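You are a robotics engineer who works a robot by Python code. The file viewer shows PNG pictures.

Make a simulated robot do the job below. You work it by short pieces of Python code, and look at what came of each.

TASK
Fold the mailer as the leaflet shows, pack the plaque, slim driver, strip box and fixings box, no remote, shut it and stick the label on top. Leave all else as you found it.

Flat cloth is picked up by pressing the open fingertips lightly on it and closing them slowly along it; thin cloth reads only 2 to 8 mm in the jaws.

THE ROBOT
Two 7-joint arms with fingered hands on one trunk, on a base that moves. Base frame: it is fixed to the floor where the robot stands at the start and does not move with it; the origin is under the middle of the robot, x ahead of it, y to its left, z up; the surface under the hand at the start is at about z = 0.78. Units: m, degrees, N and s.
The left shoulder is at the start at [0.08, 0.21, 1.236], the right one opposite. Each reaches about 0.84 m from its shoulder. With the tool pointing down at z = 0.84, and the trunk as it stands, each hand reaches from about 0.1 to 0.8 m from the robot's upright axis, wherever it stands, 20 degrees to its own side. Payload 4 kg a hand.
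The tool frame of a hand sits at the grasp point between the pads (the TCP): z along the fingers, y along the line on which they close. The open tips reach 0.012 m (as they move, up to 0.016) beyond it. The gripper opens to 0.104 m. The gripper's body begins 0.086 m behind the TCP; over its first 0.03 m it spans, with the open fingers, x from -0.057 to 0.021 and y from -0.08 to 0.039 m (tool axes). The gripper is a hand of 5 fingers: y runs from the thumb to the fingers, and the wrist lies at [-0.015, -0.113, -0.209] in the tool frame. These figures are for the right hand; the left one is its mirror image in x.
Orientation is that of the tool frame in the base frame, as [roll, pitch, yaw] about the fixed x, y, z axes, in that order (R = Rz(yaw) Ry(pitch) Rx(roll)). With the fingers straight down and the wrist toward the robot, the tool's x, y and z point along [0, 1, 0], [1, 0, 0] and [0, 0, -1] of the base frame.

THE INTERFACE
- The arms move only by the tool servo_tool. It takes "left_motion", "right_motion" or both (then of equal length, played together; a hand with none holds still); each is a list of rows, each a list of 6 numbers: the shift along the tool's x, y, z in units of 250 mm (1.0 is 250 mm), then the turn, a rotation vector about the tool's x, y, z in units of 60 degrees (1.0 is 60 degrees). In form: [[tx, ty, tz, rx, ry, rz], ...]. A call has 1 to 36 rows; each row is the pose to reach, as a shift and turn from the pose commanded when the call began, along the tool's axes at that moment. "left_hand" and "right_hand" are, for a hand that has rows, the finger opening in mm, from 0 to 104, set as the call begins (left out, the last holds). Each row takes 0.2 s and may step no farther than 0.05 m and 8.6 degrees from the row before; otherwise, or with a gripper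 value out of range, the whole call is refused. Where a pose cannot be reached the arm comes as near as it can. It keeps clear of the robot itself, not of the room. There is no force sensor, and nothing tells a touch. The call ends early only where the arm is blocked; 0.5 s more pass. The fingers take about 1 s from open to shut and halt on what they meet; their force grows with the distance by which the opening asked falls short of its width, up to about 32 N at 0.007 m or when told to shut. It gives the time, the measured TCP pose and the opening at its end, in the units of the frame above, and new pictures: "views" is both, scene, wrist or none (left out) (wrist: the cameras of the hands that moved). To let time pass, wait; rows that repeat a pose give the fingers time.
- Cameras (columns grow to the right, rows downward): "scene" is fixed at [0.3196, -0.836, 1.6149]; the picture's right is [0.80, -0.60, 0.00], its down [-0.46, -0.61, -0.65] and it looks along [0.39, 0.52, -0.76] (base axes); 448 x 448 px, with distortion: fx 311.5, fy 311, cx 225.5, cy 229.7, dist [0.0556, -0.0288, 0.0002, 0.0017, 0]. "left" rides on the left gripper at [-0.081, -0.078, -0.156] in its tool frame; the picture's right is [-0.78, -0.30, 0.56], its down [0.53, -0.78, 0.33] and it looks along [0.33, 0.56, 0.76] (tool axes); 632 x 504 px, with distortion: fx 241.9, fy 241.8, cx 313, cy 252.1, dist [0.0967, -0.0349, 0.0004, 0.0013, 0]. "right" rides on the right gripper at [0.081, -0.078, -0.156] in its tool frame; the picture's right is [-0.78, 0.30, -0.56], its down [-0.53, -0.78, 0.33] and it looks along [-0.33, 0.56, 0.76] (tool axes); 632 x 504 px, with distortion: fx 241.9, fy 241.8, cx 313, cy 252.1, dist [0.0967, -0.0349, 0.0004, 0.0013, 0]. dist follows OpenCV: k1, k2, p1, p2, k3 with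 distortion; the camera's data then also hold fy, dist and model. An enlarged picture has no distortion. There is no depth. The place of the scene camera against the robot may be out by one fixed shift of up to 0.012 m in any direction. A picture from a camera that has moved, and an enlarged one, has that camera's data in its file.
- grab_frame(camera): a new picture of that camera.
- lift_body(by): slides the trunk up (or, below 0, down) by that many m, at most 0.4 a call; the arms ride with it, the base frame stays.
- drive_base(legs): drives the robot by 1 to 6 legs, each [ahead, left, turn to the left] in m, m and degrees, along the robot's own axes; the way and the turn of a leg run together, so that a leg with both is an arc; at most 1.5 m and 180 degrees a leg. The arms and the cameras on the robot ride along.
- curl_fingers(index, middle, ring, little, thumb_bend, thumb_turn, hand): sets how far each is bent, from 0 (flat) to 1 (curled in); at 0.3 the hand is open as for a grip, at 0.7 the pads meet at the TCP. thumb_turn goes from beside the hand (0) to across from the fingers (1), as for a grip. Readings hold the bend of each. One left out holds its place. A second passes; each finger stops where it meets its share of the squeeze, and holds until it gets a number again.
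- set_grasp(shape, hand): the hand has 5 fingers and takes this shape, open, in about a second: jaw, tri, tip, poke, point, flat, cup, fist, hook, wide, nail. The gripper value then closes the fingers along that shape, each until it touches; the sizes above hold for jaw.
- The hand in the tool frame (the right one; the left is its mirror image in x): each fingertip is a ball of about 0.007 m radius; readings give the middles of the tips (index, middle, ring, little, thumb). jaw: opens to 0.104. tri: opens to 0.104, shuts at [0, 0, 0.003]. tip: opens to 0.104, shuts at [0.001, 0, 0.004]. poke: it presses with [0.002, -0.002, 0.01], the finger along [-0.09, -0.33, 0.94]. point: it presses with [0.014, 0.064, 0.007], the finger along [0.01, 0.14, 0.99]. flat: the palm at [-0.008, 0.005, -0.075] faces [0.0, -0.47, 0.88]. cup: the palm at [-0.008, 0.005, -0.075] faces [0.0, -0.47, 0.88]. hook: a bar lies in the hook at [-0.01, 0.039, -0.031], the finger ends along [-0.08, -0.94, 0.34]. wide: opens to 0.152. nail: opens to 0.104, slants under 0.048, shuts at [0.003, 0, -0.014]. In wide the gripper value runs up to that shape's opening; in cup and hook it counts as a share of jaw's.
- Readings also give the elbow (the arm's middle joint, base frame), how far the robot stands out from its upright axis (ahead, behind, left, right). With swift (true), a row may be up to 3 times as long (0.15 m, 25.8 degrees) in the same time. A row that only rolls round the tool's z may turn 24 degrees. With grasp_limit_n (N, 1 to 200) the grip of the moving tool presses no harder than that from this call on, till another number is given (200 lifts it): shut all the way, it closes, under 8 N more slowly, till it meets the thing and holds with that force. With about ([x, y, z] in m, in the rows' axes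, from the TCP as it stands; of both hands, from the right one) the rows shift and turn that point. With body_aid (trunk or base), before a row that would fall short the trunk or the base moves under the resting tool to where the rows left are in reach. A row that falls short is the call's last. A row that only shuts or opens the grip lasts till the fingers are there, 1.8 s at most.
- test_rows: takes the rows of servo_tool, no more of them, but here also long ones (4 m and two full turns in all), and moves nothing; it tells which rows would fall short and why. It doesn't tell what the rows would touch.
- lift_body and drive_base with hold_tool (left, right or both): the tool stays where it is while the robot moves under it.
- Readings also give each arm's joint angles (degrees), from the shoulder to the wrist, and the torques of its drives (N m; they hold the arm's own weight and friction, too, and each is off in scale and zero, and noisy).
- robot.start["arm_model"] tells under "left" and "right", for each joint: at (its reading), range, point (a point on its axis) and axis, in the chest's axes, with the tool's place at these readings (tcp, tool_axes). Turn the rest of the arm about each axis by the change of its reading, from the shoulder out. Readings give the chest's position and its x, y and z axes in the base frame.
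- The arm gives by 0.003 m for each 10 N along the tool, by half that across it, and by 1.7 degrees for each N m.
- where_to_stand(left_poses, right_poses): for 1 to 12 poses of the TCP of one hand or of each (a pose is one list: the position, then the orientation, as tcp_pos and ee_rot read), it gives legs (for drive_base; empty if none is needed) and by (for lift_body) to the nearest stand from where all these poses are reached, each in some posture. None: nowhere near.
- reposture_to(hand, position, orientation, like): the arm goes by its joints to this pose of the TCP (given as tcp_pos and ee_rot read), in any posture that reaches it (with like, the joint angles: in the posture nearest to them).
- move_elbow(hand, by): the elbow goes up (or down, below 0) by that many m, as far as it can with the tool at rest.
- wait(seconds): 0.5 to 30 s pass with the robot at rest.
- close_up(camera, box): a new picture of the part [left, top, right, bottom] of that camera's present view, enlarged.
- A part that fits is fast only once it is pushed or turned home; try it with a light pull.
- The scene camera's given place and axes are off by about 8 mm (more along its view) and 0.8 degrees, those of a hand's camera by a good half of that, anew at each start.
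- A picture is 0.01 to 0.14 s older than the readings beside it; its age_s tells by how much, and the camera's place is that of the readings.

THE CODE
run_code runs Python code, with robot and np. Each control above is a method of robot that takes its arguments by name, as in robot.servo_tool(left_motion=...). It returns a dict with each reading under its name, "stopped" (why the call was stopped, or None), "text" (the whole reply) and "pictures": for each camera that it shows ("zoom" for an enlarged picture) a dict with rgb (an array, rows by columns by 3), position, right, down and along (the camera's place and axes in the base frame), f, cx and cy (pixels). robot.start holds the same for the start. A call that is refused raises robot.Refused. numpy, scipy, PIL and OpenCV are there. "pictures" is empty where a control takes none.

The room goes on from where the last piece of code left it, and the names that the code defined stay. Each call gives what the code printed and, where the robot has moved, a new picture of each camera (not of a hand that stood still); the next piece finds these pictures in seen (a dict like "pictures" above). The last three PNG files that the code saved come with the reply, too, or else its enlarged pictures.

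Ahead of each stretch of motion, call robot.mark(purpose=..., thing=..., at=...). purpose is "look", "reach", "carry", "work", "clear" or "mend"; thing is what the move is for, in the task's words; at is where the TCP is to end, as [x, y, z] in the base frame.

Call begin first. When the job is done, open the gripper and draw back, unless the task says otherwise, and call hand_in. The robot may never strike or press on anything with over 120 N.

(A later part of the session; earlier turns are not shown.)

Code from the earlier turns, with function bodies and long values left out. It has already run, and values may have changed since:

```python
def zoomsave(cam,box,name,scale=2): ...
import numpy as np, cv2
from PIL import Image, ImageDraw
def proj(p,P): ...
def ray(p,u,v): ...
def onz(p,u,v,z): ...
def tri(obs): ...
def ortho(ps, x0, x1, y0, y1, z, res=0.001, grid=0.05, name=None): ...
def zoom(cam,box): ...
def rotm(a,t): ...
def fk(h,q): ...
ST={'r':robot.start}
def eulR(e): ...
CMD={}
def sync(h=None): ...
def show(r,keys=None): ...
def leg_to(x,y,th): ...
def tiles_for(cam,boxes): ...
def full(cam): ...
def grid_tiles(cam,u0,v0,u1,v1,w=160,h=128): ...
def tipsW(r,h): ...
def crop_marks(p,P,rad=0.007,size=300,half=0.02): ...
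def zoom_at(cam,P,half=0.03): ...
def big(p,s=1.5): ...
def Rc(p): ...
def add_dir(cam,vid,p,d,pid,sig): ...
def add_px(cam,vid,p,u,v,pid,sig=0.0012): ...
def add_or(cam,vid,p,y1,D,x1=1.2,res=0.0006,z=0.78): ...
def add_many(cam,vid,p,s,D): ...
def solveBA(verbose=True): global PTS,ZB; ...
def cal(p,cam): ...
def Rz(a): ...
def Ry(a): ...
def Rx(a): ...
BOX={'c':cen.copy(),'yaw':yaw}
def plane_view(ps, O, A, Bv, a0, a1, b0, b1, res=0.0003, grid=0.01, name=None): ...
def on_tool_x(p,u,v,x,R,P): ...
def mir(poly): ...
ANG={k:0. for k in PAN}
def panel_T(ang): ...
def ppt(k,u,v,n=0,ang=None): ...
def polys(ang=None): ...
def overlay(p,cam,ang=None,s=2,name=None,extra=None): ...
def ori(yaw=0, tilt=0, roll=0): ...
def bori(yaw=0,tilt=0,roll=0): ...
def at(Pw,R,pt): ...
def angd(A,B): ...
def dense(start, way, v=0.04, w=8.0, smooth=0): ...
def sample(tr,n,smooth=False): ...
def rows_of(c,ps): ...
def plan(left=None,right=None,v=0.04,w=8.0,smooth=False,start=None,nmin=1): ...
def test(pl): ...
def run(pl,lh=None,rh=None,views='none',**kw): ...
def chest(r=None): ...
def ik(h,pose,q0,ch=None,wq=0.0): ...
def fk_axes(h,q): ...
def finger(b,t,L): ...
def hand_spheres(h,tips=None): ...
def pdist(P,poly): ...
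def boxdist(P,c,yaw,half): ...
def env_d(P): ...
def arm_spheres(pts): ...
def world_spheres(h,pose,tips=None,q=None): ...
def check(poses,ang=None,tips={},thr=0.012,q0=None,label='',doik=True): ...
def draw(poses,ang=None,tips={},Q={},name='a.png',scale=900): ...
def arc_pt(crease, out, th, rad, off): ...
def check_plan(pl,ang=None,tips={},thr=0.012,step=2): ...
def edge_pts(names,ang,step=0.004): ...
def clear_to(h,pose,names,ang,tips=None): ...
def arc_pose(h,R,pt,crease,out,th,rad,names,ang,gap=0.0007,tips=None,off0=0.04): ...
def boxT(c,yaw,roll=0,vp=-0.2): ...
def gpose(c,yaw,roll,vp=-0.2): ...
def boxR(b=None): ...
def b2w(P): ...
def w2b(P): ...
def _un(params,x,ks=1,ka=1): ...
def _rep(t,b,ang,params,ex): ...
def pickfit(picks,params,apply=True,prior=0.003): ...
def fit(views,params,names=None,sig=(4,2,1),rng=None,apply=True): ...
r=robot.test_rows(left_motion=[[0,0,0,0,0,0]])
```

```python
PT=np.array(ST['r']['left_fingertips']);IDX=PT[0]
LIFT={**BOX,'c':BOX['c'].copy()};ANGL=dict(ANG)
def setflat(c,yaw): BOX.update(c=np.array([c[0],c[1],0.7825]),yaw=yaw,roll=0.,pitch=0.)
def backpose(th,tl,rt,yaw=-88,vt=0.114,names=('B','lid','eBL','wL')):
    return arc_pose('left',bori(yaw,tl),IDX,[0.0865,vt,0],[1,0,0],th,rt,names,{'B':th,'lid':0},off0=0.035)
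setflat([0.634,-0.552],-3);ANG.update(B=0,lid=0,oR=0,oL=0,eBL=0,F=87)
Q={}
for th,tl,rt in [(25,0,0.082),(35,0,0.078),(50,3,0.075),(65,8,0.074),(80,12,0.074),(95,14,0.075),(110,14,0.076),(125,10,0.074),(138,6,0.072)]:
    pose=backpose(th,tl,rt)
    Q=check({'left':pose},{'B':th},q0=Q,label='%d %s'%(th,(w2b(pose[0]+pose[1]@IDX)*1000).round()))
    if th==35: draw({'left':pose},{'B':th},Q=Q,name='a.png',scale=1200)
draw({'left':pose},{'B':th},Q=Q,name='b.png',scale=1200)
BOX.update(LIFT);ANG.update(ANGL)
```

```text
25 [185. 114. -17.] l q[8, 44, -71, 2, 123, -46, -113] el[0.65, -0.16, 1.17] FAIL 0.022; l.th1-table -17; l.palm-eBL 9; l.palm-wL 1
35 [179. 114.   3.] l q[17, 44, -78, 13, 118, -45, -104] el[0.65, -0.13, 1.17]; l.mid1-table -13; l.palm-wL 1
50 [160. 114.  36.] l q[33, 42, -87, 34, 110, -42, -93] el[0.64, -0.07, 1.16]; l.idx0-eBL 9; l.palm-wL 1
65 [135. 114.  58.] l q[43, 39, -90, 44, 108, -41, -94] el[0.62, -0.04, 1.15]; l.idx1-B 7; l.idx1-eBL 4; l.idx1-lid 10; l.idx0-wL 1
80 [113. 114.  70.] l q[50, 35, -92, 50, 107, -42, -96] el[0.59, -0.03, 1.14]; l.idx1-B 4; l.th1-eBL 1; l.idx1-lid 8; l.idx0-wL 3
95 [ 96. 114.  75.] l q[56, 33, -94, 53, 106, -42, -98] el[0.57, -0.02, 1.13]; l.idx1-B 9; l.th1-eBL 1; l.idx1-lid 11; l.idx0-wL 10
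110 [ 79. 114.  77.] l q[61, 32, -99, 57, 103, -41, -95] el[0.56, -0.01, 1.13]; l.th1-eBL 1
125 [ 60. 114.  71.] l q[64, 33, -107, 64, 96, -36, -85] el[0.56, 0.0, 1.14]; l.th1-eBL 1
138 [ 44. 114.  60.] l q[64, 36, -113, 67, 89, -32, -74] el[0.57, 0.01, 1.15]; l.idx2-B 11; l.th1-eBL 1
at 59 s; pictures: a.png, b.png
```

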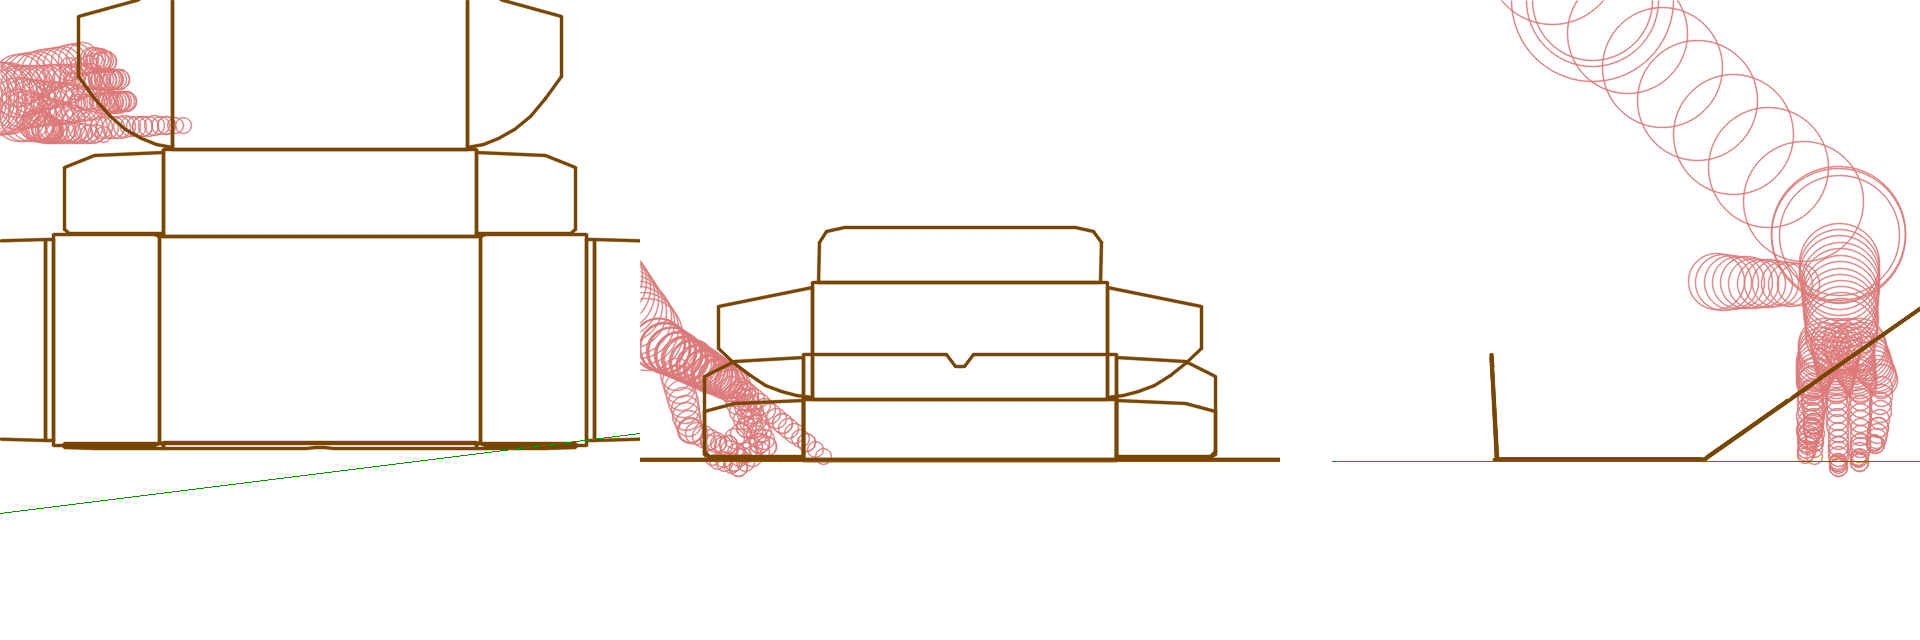

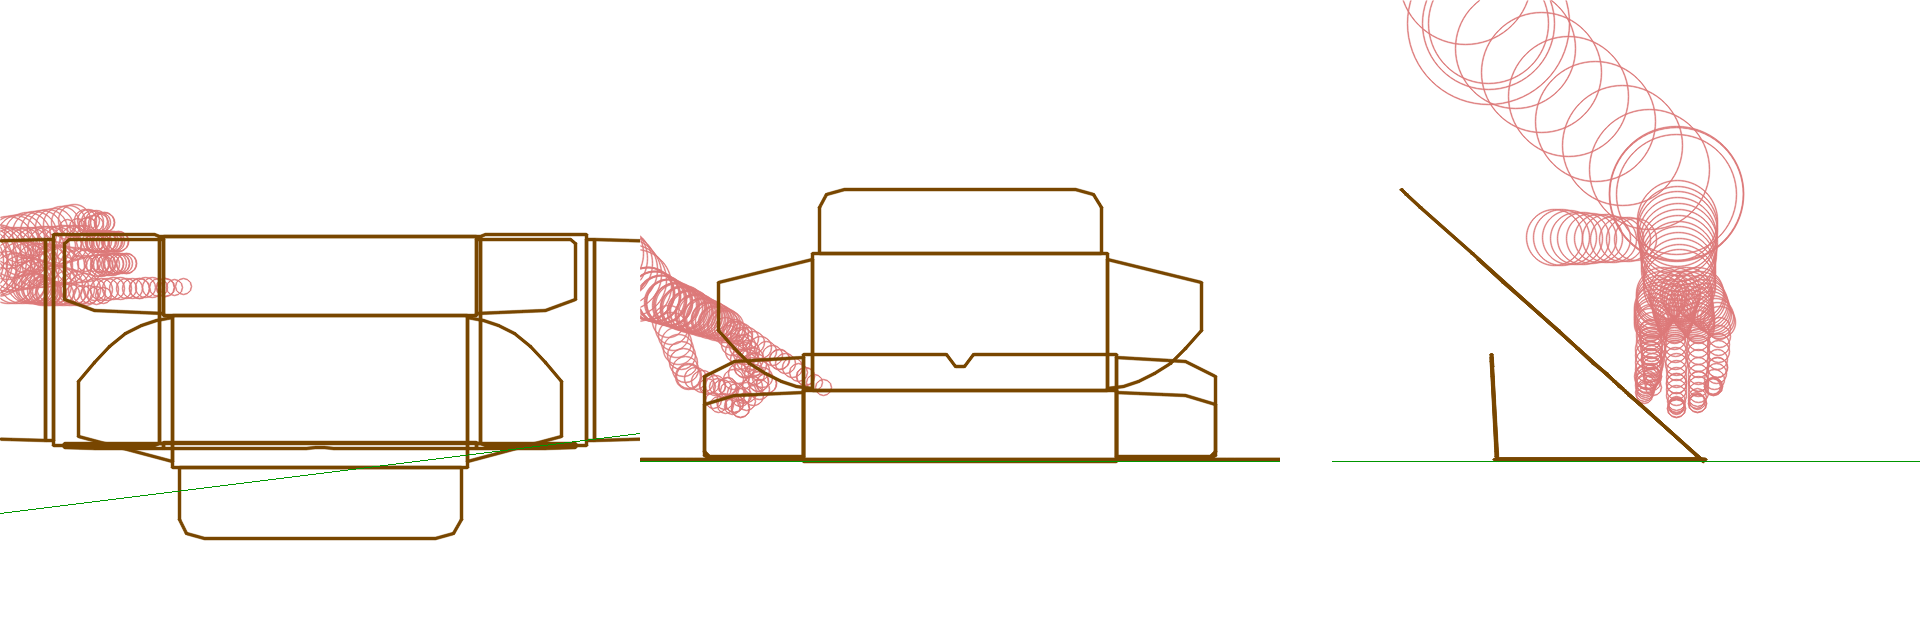

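```python
Rl=ori(-66,-4)
print('wing edge',b2w(ppt('wL',222,184)),b2w(ppt('wL',209,175)),b2w(ppt('wL',249,201)))
e=b2w(ppt('wL',220,183));d=np.array([np.cos(np.radians(-66)),np.sin(np.radians(-66)),0])
tin=e+0.024*d;tin[2]=0.797
tpre=e-0.02*d;tpre[2]=0.80
pin=at(tin,Rl,IDX);ppre=at(tpre,Rl,IDX)
BOX['c']=BOX['c']+[0.003,0,0.012];BOX['roll']+=1
Q=check({'left':ppre},thr=0.02);Q=check({'left':pin},thr=0.02,q0=Q)
draw({'left':pin},Q=Q,name='a.png',scale=1000)
BOX.update(LIFT)
pl=plan(left=[(ppre[0]+[-0.01,0.025,0.012],Rl),ppre+(0.012,)],right=[(CMD['right'][0]+[0.004,0,0.016],Rx(1.5)@CMD['right'][1])],smooth=True)
check_plan(pl,step=2);t_=test(pl)
```

```text
wing edge [ 0.8647 -0.39    0.8172] [ 0.8508 -0.3977  0.8169] [ 0.8932 -0.3758  0.8176]
 l q[51, 43, -105, 49, 89, -26, -52] el[0.62, -0.01, 1.17]; l.mid1-table 6
 l q[38, 44, -98, 41, 93, -26, -52] el[0.64, -0.05, 1.17]; l.mid1-table 3; l.idx0-wL 2
0 l q[74, 46, -109, 61, 97, -43, -81] el[0.57, 0.06, 1.18]; r q[-6, -21, 4, 102, 37, -53, -40] el[0.15, -0.47, 1.11]; r.idx2-F -1; LR idx2-mid0 305
2 l q[61, 45, -109, 56, 89, -29, -55] el[0.61, 0.02, 1.18]; r q[-6, -21, 5, 103, 37, -55, -39] el[0.15, -0.47, 1.11]; r.th1-F -2; LR cam-idx0 290
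4 l q[52, 44, -106, 51, 89, -26, -51] el[0.62, -0.01, 1.17]; l.mid1-table 9; r q[-6, -21, 5, 104, 37, -56, -39] el[0.16, -0.47, 1.11]; r.th1-F -3; LR cam-idx0 265
5 l q[51, 44, -105, 49, 89, -26, -52] el[0.62, -0.01, 1.17]; l.mid1-table 6; r q[-6, -21, 5, 104, 37, -56, -39] el[0.16, -0.47, 1.11]; r.th1-F -4; LR cam-idx0 262
every row is in reach
left fingertips at the last pose, as now bent (base frame): [[0.854, -0.373, 0.801], [0.838, -0.284, 0.802], [0.853, -0.275, 0.807], [0.863, -0.267, 0.819], [0.822, -0.315, 0.807]]
right fingertips at the last pose, as now bent (base frame): [[0.555, -0.498, 0.902], [0.554, -0.515, 0.899], [0.553, -0.531, 0.899], [0.557, -0.548, 0.908], [0.543, -0.505, 0.901]]
at 59 s; pictures: scene, a.png
```

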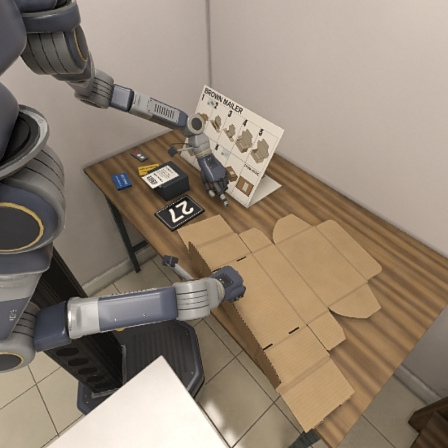

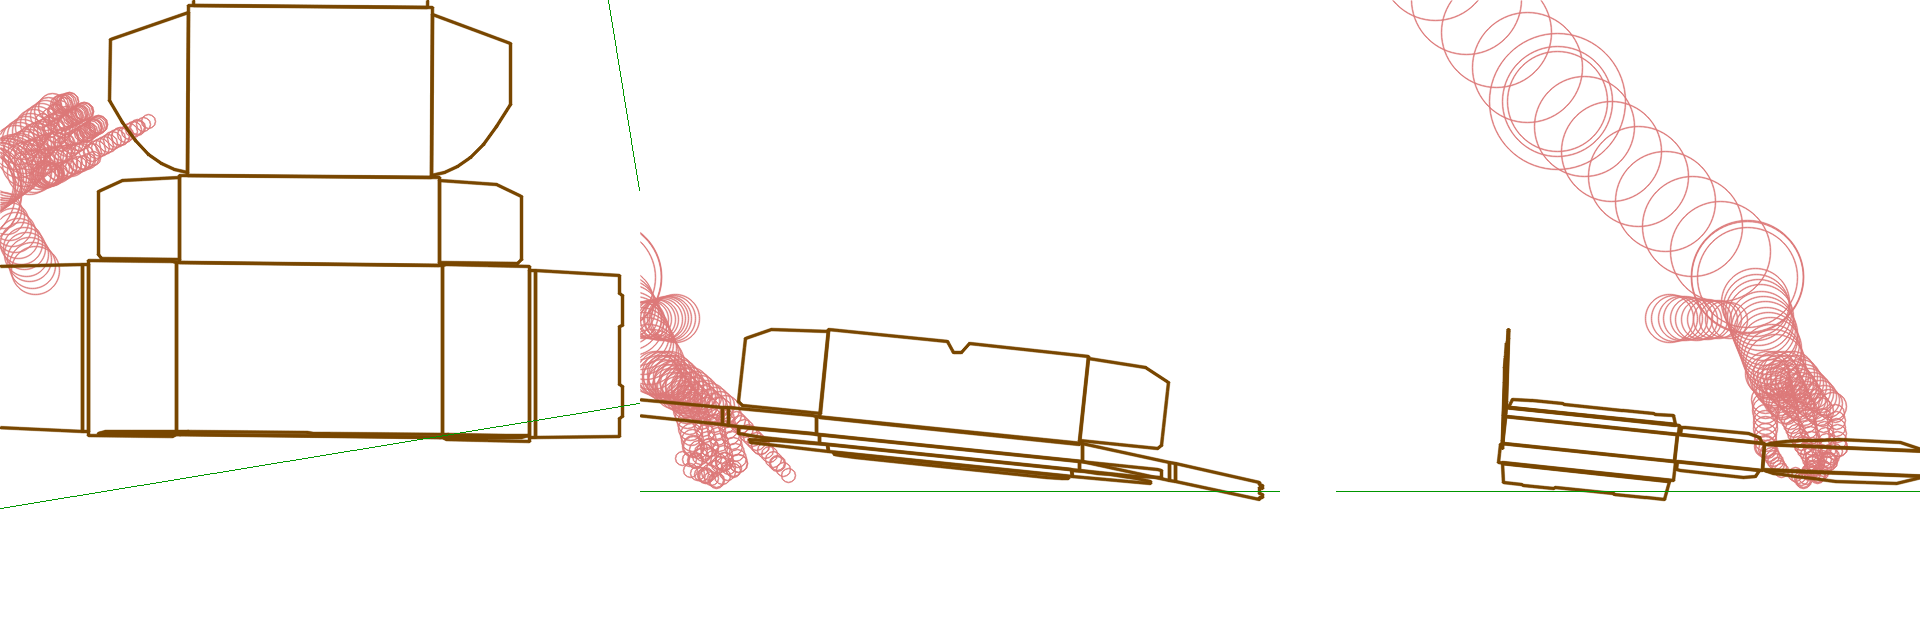

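```python
pl2=plan(left=[pin],v=0.012,start={'left':pl['left'][-1]})
pl={'left':pl['left']+pl2['left'],'right':pl['right']+[pl['right'][-1]]*len(pl2['left'])}
robot.mark(purpose='reach',thing='mailer back wall',at=pin[0].tolist())
r=run(pl);print(r['left_fingertips'])
BOX['c']=BOX['c']+[0.003,0,0.012];BOX['roll']+=1
zs=zoom('scene',[150,170,410,430]);zl=full('left');zr=full('right')
ANG['oR']=-2
fit([(zs,'scene'),(zl,'left'),(zr,'right')],['x','y','z','yaw','roll','pitch','F','B','lid','oR'],sig=(6,3,1.5),rng={'z':6,'roll':2,'pitch':2,'oR':6})
overlay(zs,'scene',name='a.png');Image.fromarray(big(zoom('right',[150,0,400,200]),1.5)).save('b.png')
```

```text
t 61.2 stopped None
left tcp [0.8435, -0.3177, 0.7838] rot [-177.6, -0.4, 24.3] w 0.0511 elbow [0.6403, -0.0434, 1.1682] q [40.9, 43.4, -99.1, 43.5, 91.9, -24.5, -52.0]
right tcp [0.5502, -0.5055, 0.9051] rot [176.1, -13.3, 97.7] w 0.0 elbow [0.1533, -0.4656, 1.114] q [-5.8, -21.3, 5.2, 104.1, 37.8, -55.9, -39.1]
base [0.2842, -0.2799, -23.9] chest [0.2881, -0.2837, 1.3863]
 err left [-0.4  0.8  4.8] 1.68 tau [-1.33, 6.79, 1.35, 1.1, 0.13, 0.08, -0.03]
 err right [-1.2  0.5  0.3] 0.2 tau [-0.24, 0.17, -0.94, 5.4, 0.76, 0.54, -0.04]
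["left joints allow a turn about the tool's z of: [30.0, 0.0]", "right joints allow a turn about the tool's z of: [100.0, -100.0]"]
[[-0.0117, 0.0956, -0.0242], [0.0105, 0.0812, -0.006], [0.0305, 0.0869, -0.016], [0.0529, 0.0698, -0.0314], [-0.0177, 0.0292, -0.0257]]
fit [ 0.6299 -0.551   0.8326] {'yaw': -6.86, 'roll': 7.35, 'pitch': 6.51} {'F': 84.3, 'B': 0.5, 'lid': 2.4, 'oR': 0.1} 1996.6
at 61 s; pictures: scene, right, left, a.png, b.png
```

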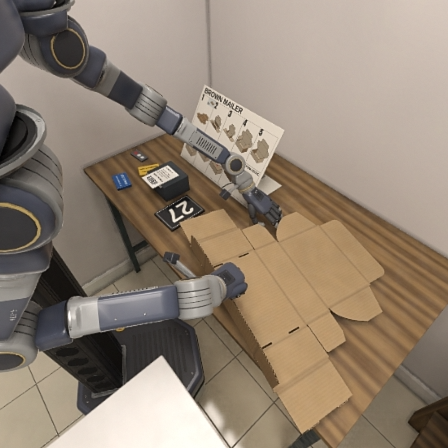

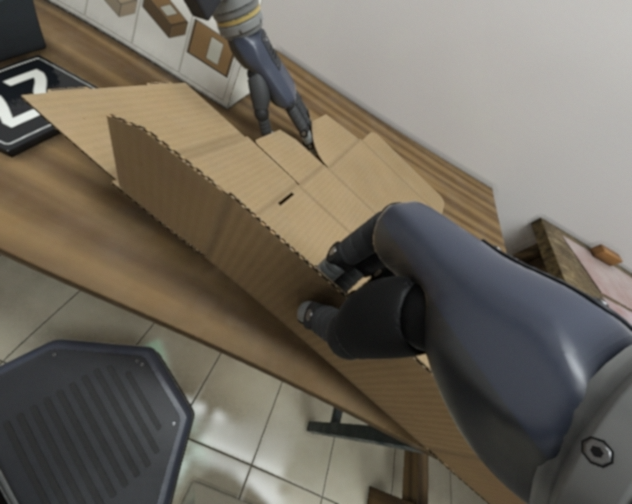

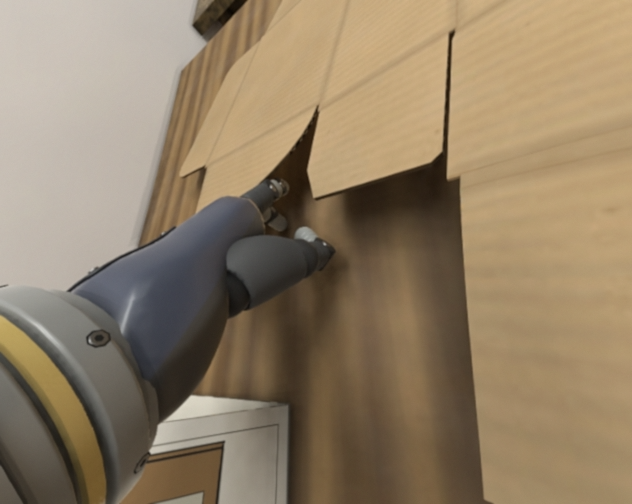

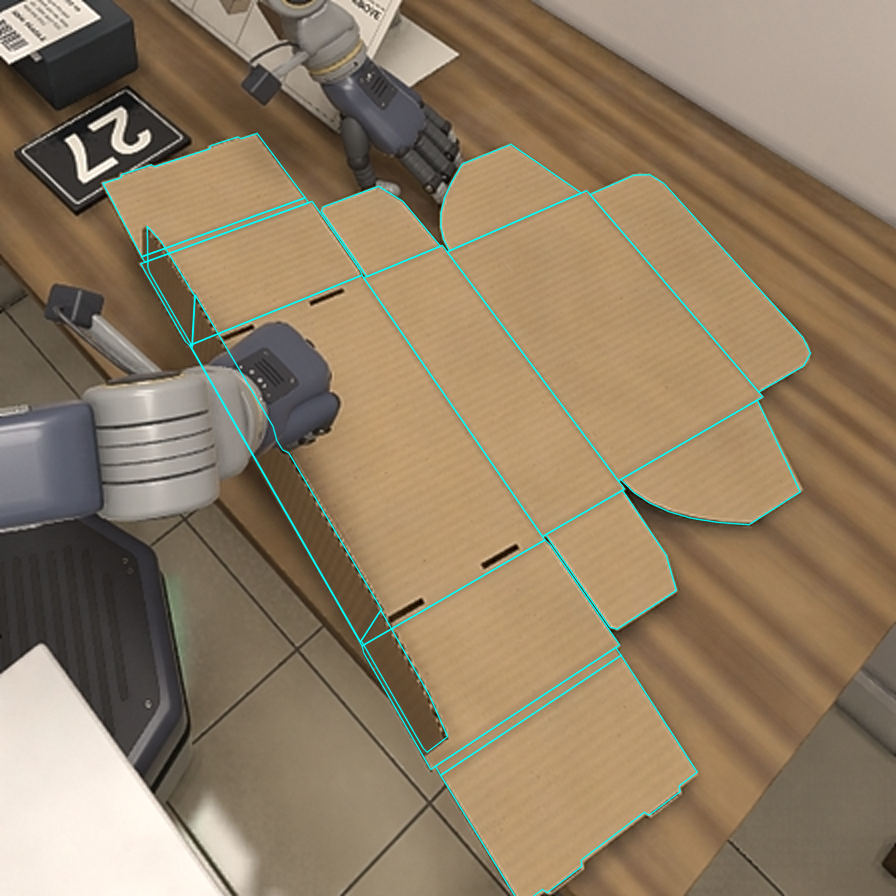

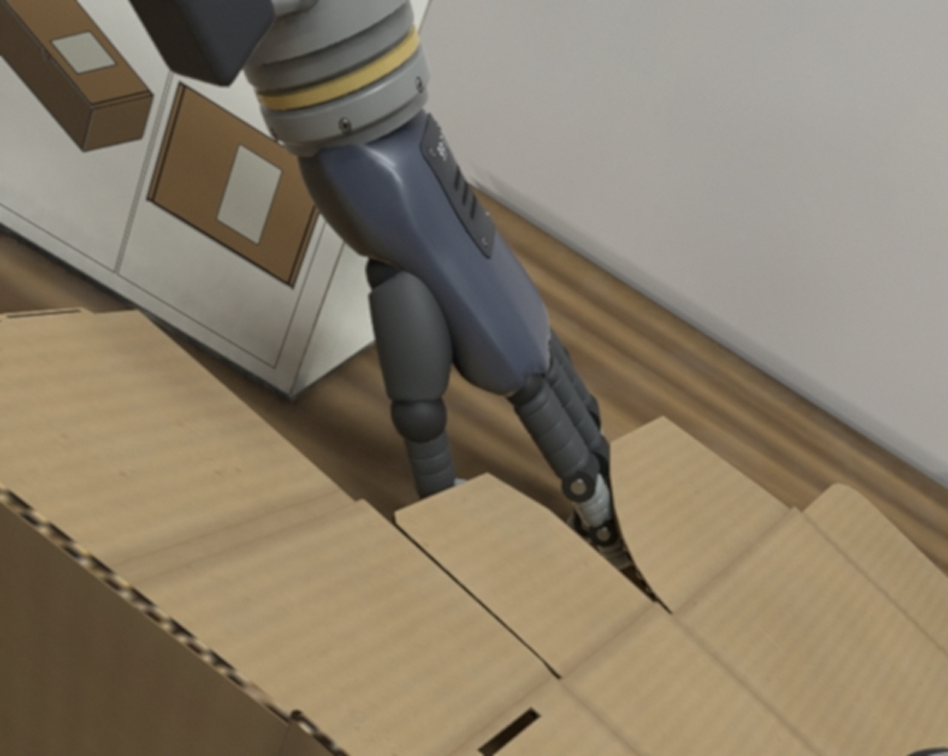

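```python
p1,R1_=CMD['right']
tgt=(p1+[0.0,0.004,-0.050],Rx(-5)@R1_)
robot.mark(purpose='carry',thing='mailer',at=tgt[0].tolist())
r=run(plan(left=[(CMD['left'][0]+[0,0,0.003],CMD['left'][1])],right=[tgt],v=0.009,w=2));print(r['left_fingertips'],r['left_bend'])
BOX['c']=BOX['c']+[0.002,0.002,-0.033];BOX['pitch']=0;BOX['roll']=5.5
zs=zoom('scene',[150,170,410,430]);zl=full('left');zr=full('right')
fit([(zs,'scene'),(zl,'left'),(zr,'right')],['x','y','z','yaw','roll','pitch','F','B','lid','oR'],sig=(8,4,2,1),rng={'z':10,'roll':3,'pitch':3,'oR':6,'lid':5})
overlay(zs,'scene',name='a.png');overlay(zr,'right',name='b.png');overlay(zl,'left',name='c.png')
```

```text
t 63.7 stopped None
left tcp [0.8425, -0.3194, 0.7831] rot [-175.9, 0.0, 24.0] w 0.0497 elbow [0.6423, -0.0453, 1.1725] q [39.8, 44.4, -100.2, 43.4, 90.6, -25.3, -48.8]
right tcp [0.551, -0.5011, 0.8531] rot [176.9, -8.6, 97.5] w 0.0 elbow [0.1519, -0.4709, 1.1142] q [-6.7, -21.7, 1.2, 95.9, 33.7, -44.2, -40.7]
base [0.2842, -0.2799, -23.9] chest [0.2905, -0.2841, 1.3867]
 err left [-1.4 -0.9  1.1] 0.1 tau [-0.34, 10.45, 2.5, 2.54, 0.54, 0.47, 0.01]
 err right [-0.4  0.9 -1.7] 0.14 tau [-0.4, 0.37, -1.02, 4.93, 0.51, 0.41, -0.08]
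["left joints allow a turn about the tool's z of: [40.0, 0.0]", "right joints allow a turn about the tool's z of: [50.0, -160.0]"]
[[-0.0125, 0.0949, -0.0233], [0.0108, 0.1077, -0.0198], [0.0326, 0.0968, -0.0244], [0.0538, 0.076, -0.0359], [-0.0177, 0.0292, -0.0257]] [0.02, 0.0, 0.0, 0.0, 1.0, 0.61]
fit [ 0.6315 -0.554   0.7958] {'yaw': -8.05, 'roll': 4.9, 'pitch': -1.16} {'F': 89.8, 'B': 2.0, 'lid': 1.1, 'oR': 3.7} 2258.2
at 64 s; pictures: scene, right, a.png, b.png, c.png
```

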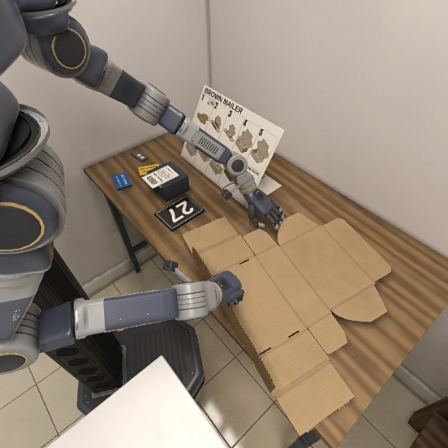

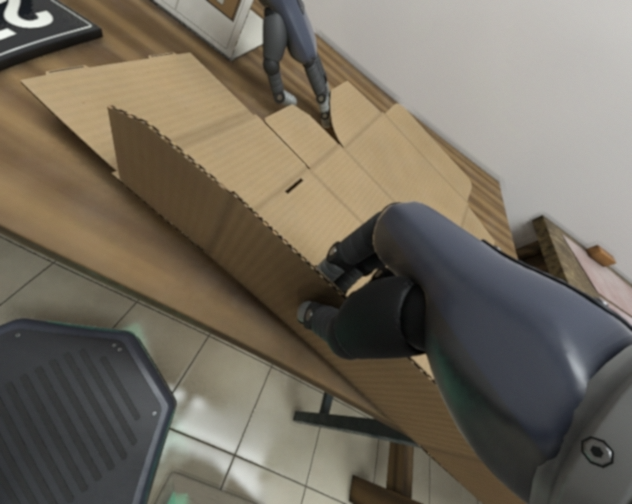

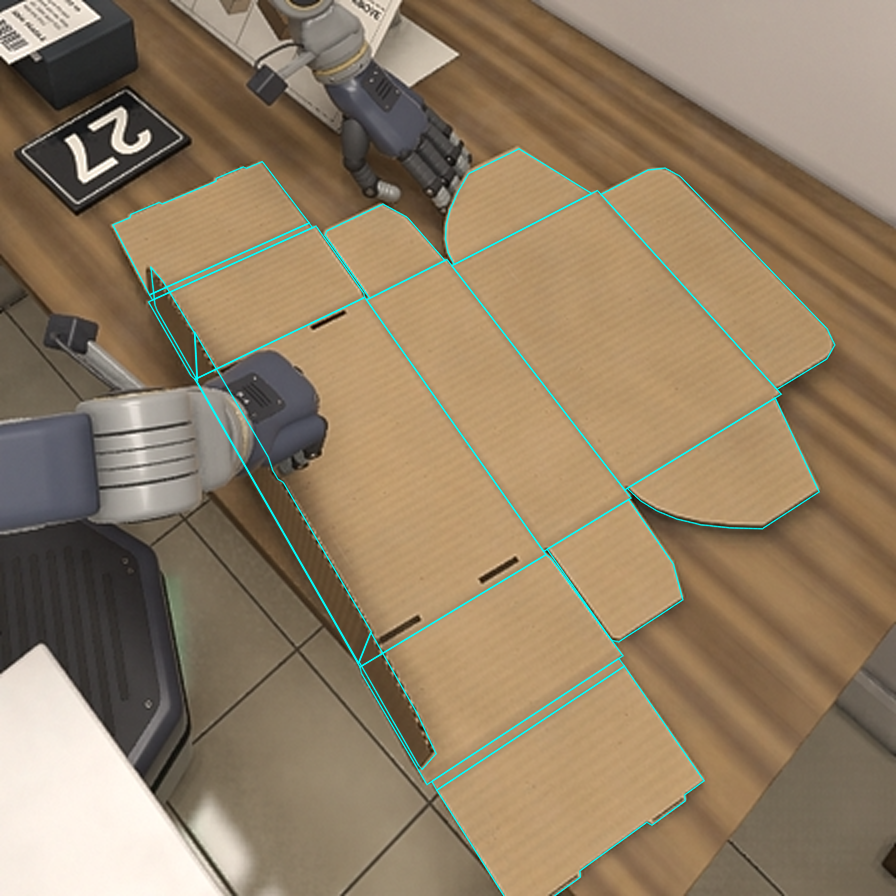

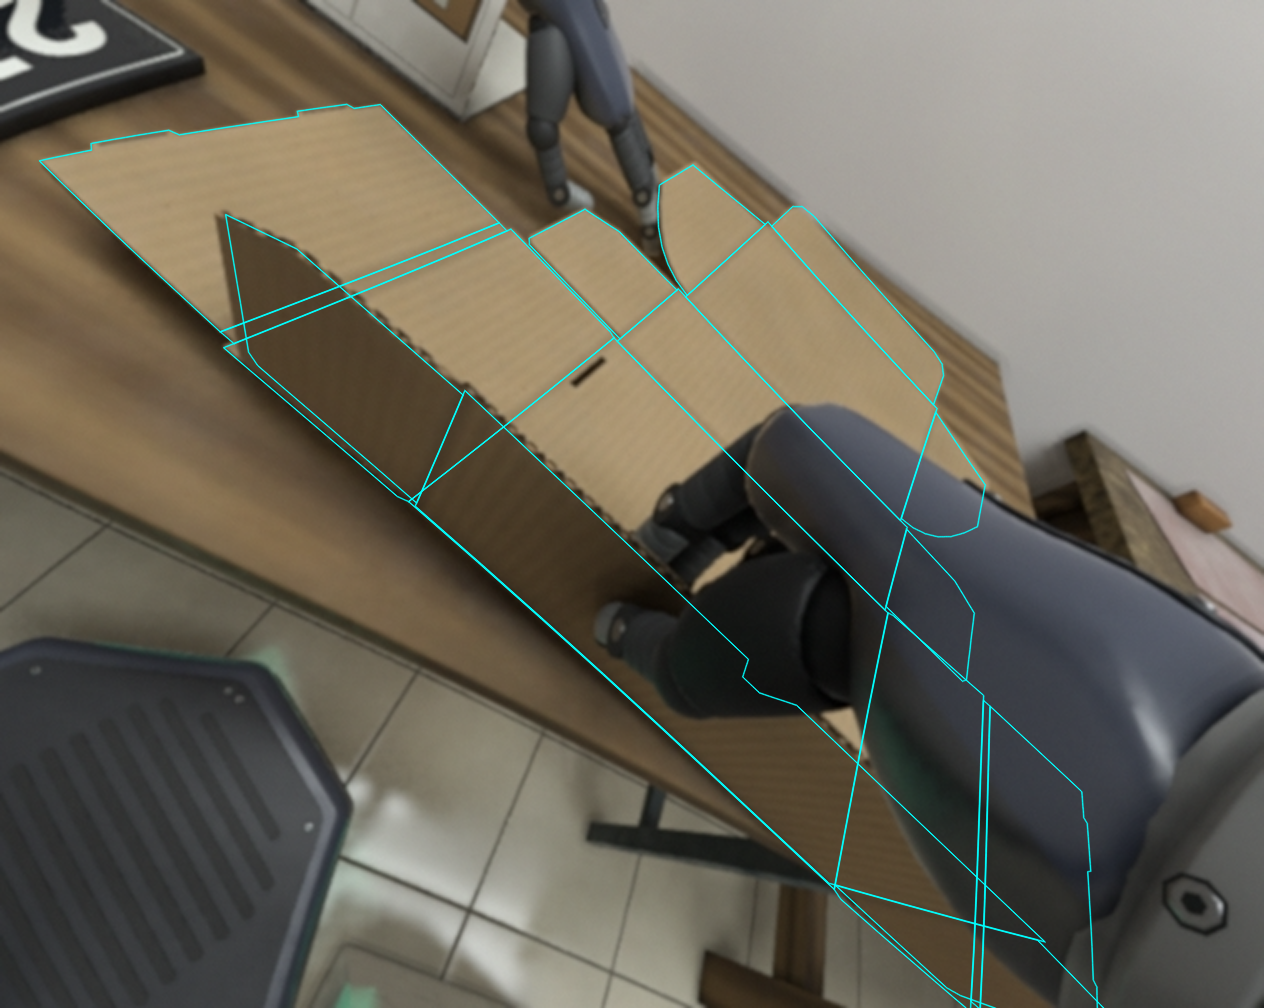

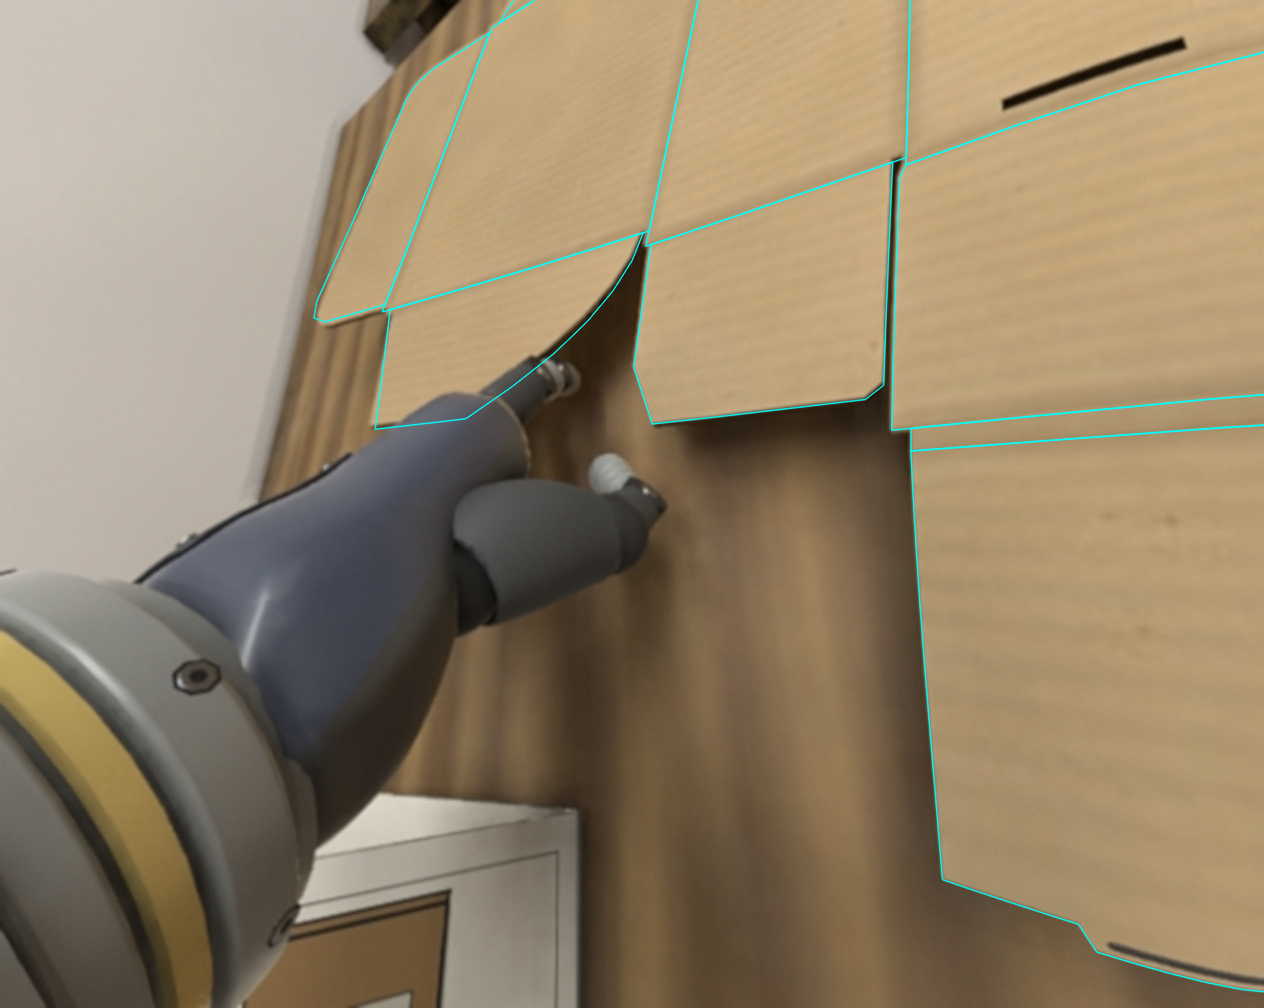

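```python
print((w2b(tipsW(ST['r'],'left'))*1000).round())
robot.mark(purpose='clear',thing='mailer front wall',at=(CMD['right'][0]+[0,0,0.06]).tolist())
r=robot.set_grasp(shape='jaw',hand='right');ST['r']=r;print(r['right_fingertips'])
zs=zoom('scene',[150,170,410,430]);zl=full('left');zr=full('right')
fit([(zs,'scene'),(zl,'left'),(zr,'right')],['x','y','z','yaw','roll','pitch','F','B','lid','oR'],sig=(8,4,2,1),rng={'z':6,'roll':2,'pitch':2,'yaw':3,'x':6,'y':6})
overlay(zs,'scene',name='a.png');overlay(zl,'left',name='c.png')
print((w2b(tipsW(ST['r'],'left'))*1000).round())
```

```text
[[217. 173. -15.]
 [243. 174. -20.]
 [256. 195. -17.]
 [264. 224.  -7.]
 [178. 226. -12.]]
[[0.0058, 0.0489, 0.0066], [-0.0118, 0.0581, 0.0044], [-0.0284, 0.0572, 0.0011], [-0.0454, 0.0512, -0.0159], [0.0, -0.0564, 0.0032]]
fit [ 0.6332 -0.5617  0.7823] {'yaw': -12.4, 'roll': 0.11, 'pitch': -0.15} {'F': 90.0, 'B': 0.2, 'lid': 0.1, 'oR': 2.3} 2240.8
[[201. 195.  18.]
 [226. 199.  15.]
 [237. 222.  18.]
 [242. 250.  30.]
 [157. 246.  24.]]
at 65 s; pictures: scene, right, a.png, c.png
```

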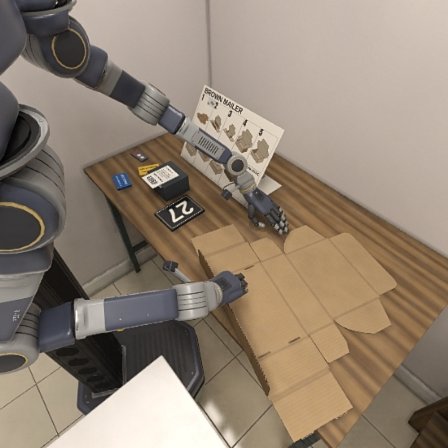

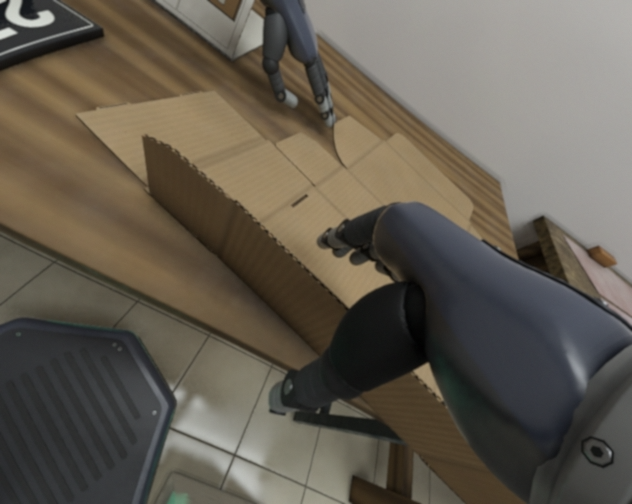

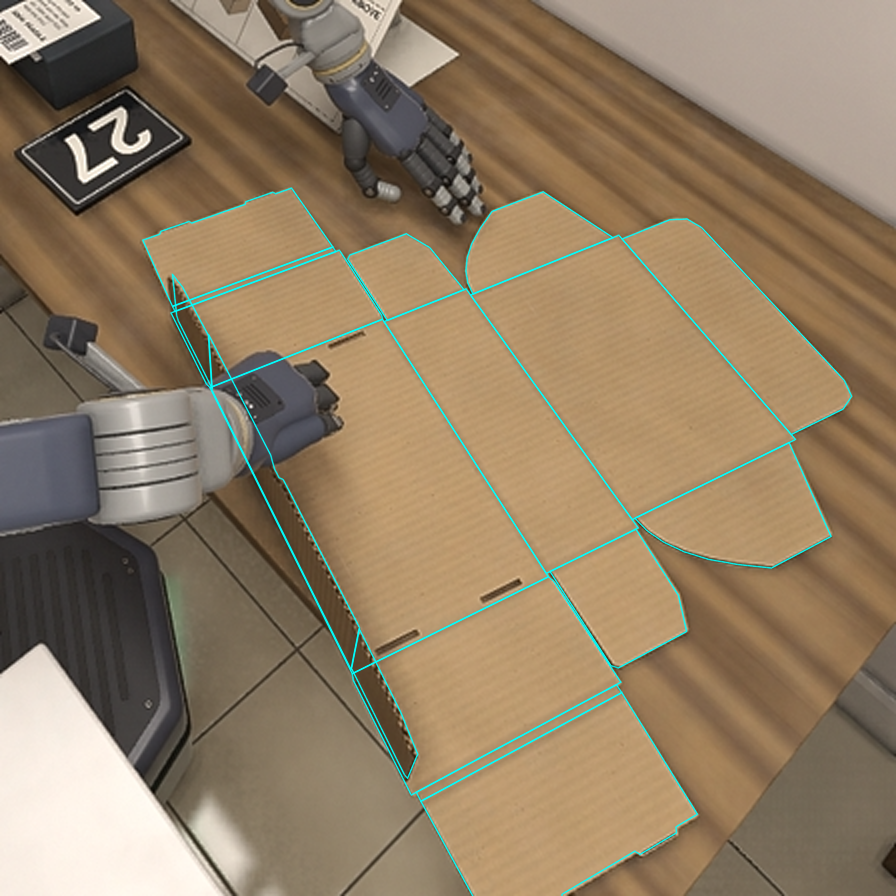

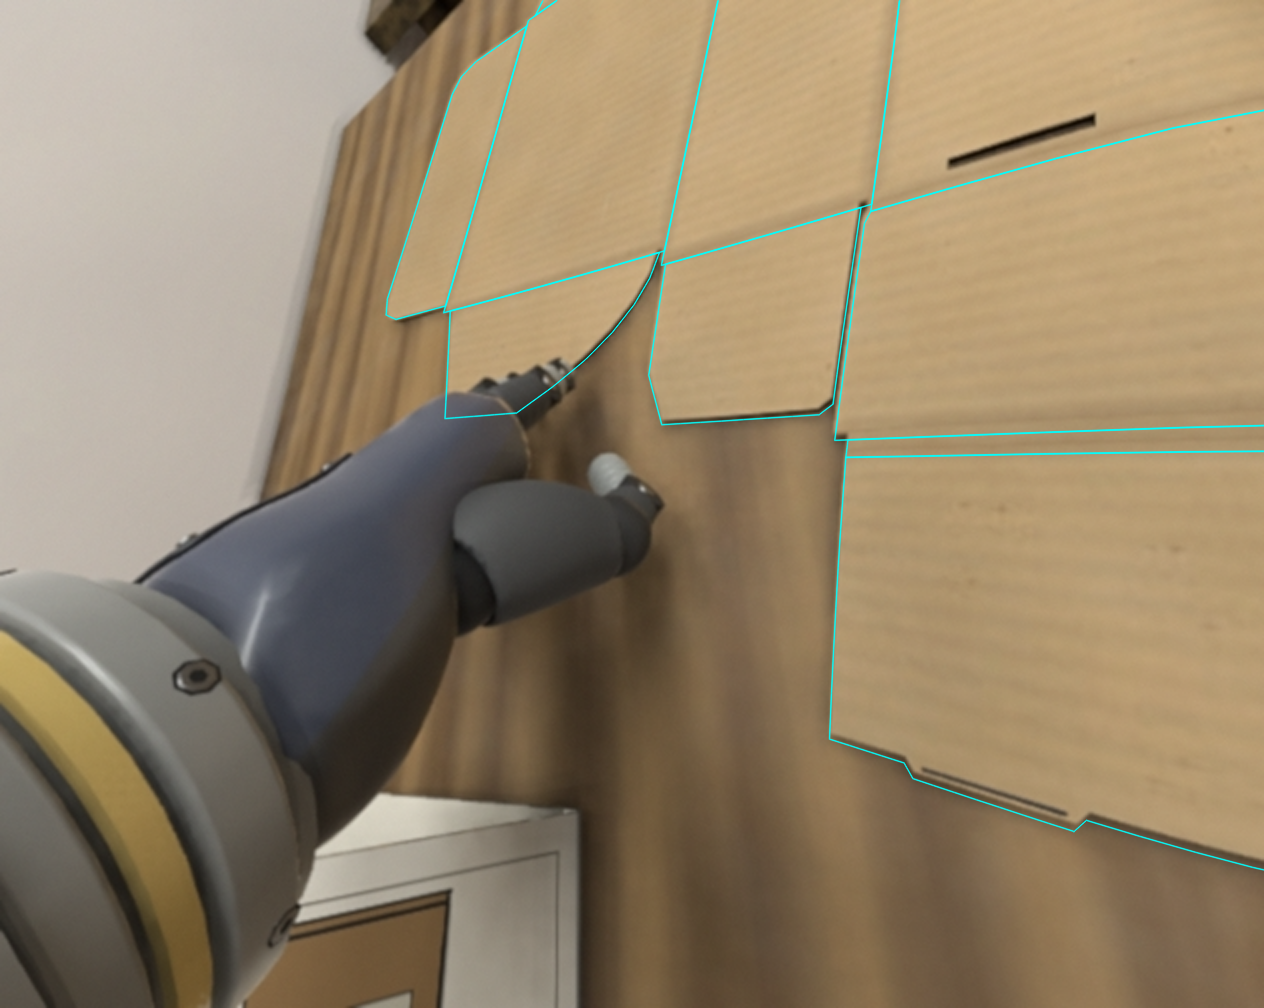

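```python
setflat([0.6332,-0.5617],-12.4);ANG.update(B=0,lid=0,oR=0,F=88)
FT=np.array(ST['r']['left_fingertips']);MIDL=FT[1]
Rl=ori(-70,6)
Rp=bori(9,2);pp=b2w(ppt('F',-86.5-55,58,-0.7))
lw=at([0.865,-0.325,0.812],Rl,MIDL)
check({'left':lw,'right':(pp,Rp)},thr=0.02)
robot.mark(purpose='mend',thing='mailer front wall',at=pp.tolist())
r=run(plan(left=[lw],right=[(pp,Rp)],v=0.02,w=4),rh=40)
r=run({'right':[CMD['right']]},rh=0,grasp_limit_n=200)
print(r['right_fingertips'])
zs=zoom('scene',[150,170,410,430]);zl=full('left');zr=full('right')
fit([(zs,'scene'),(zl,'left'),(zr,'right')],['x','y','yaw','F'],sig=(6,3,1),rng={'yaw':6,'x':8,'y':14})
overlay(zs,'scene',name='a.png')
```

```text
l q[66, 35, -94, 46, 104, -37, -92] el[0.56, 0.01, 1.14]; l.th1-table 18; l.lit1-leaf 13; r q[6, -24, -19, 94, -1, -32, -10] el[0.15, -0.44, 1.12]; LR idx2-idx2 269
t 66.7 stopped None
left tcp [0.8185, -0.2311, 0.7806] rot [173.7, 0.0, 20.0] w 0.0512 elbow [0.556, 0.0103, 1.1428] q [67.4, 35.0, -95.0, 48.1, 102.3, -36.8, -90.1]
right tcp [0.5578, -0.4857, 0.8362] rot [177.9, 0.0, 86.8] w 0.0393 elbow [0.1483, -0.4423, 1.1208] q [6.0, -24.5, -19.0, 93.9, -0.5, -32.1, -11.7]
base [0.2842, -0.2799, -23.9] chest [0.2884, -0.2828, 1.3856]
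 err left [-0.5 -1.9  2.4] 0.3 tau [-0.72, 7.56, 2.55, 3.31, 0.91, 0.0, 0.06]
 err right [-1.5  0.4 -0.6] 0.22 tau [0.37, -0.03, -1.68, 4.92, 0.13, 1.01, -0.01]
["left joints allow a turn about the tool's z of: [50.0, -20.0]", "right joints allow a turn about the tool's z of: [20.0, -190.0]"]
t 69.2 stopped None
left tcp [0.8176, -0.2315, 0.7797] rot [173.9, 0.2, 20.1] w 0.0512 elbow [0.5589, 0.0109, 1.1396] q [67.4, 35.1, -95.0, 48.1, 102.2, -36.9, -89.8]
right tcp [0.5578, -0.4857, 0.8365] rot [178.0, -0.1, 86.9] w 0.0 elbow [0.1514, -0.4396, 1.1191] q [5.9, -24.6, -18.9, 94.0, -0.3, -32.1, -11.9]
base [0.2842, -0.2799, -23.9] chest [0.2888, -0.2833, 1.3856]
 err right [-1.5  0.4 -0.3] 0.32 tau [-0.59, -0.68, -1.11, 5.29, 0.19, 0.91, -0.02]
["right joints allow a turn about the tool's z of: [20.0, -190.0]"]
[[0.0056, 0.0048, 0.0041], [-0.0088, 0.0036, 0.0036], [-0.0275, 0.001, -0.0005], [-0.0413, 0.0017, -0.0125], [0.002, -0.0072, 0.0015]]
fit [ 0.6326 -0.5605  0.7825] {'yaw': -12.49, 'roll': 0.0, 'pitch': 0.0} {'F': 64.7} 2431.4
at 69 s; pictures: scene, right, left, a.png
```

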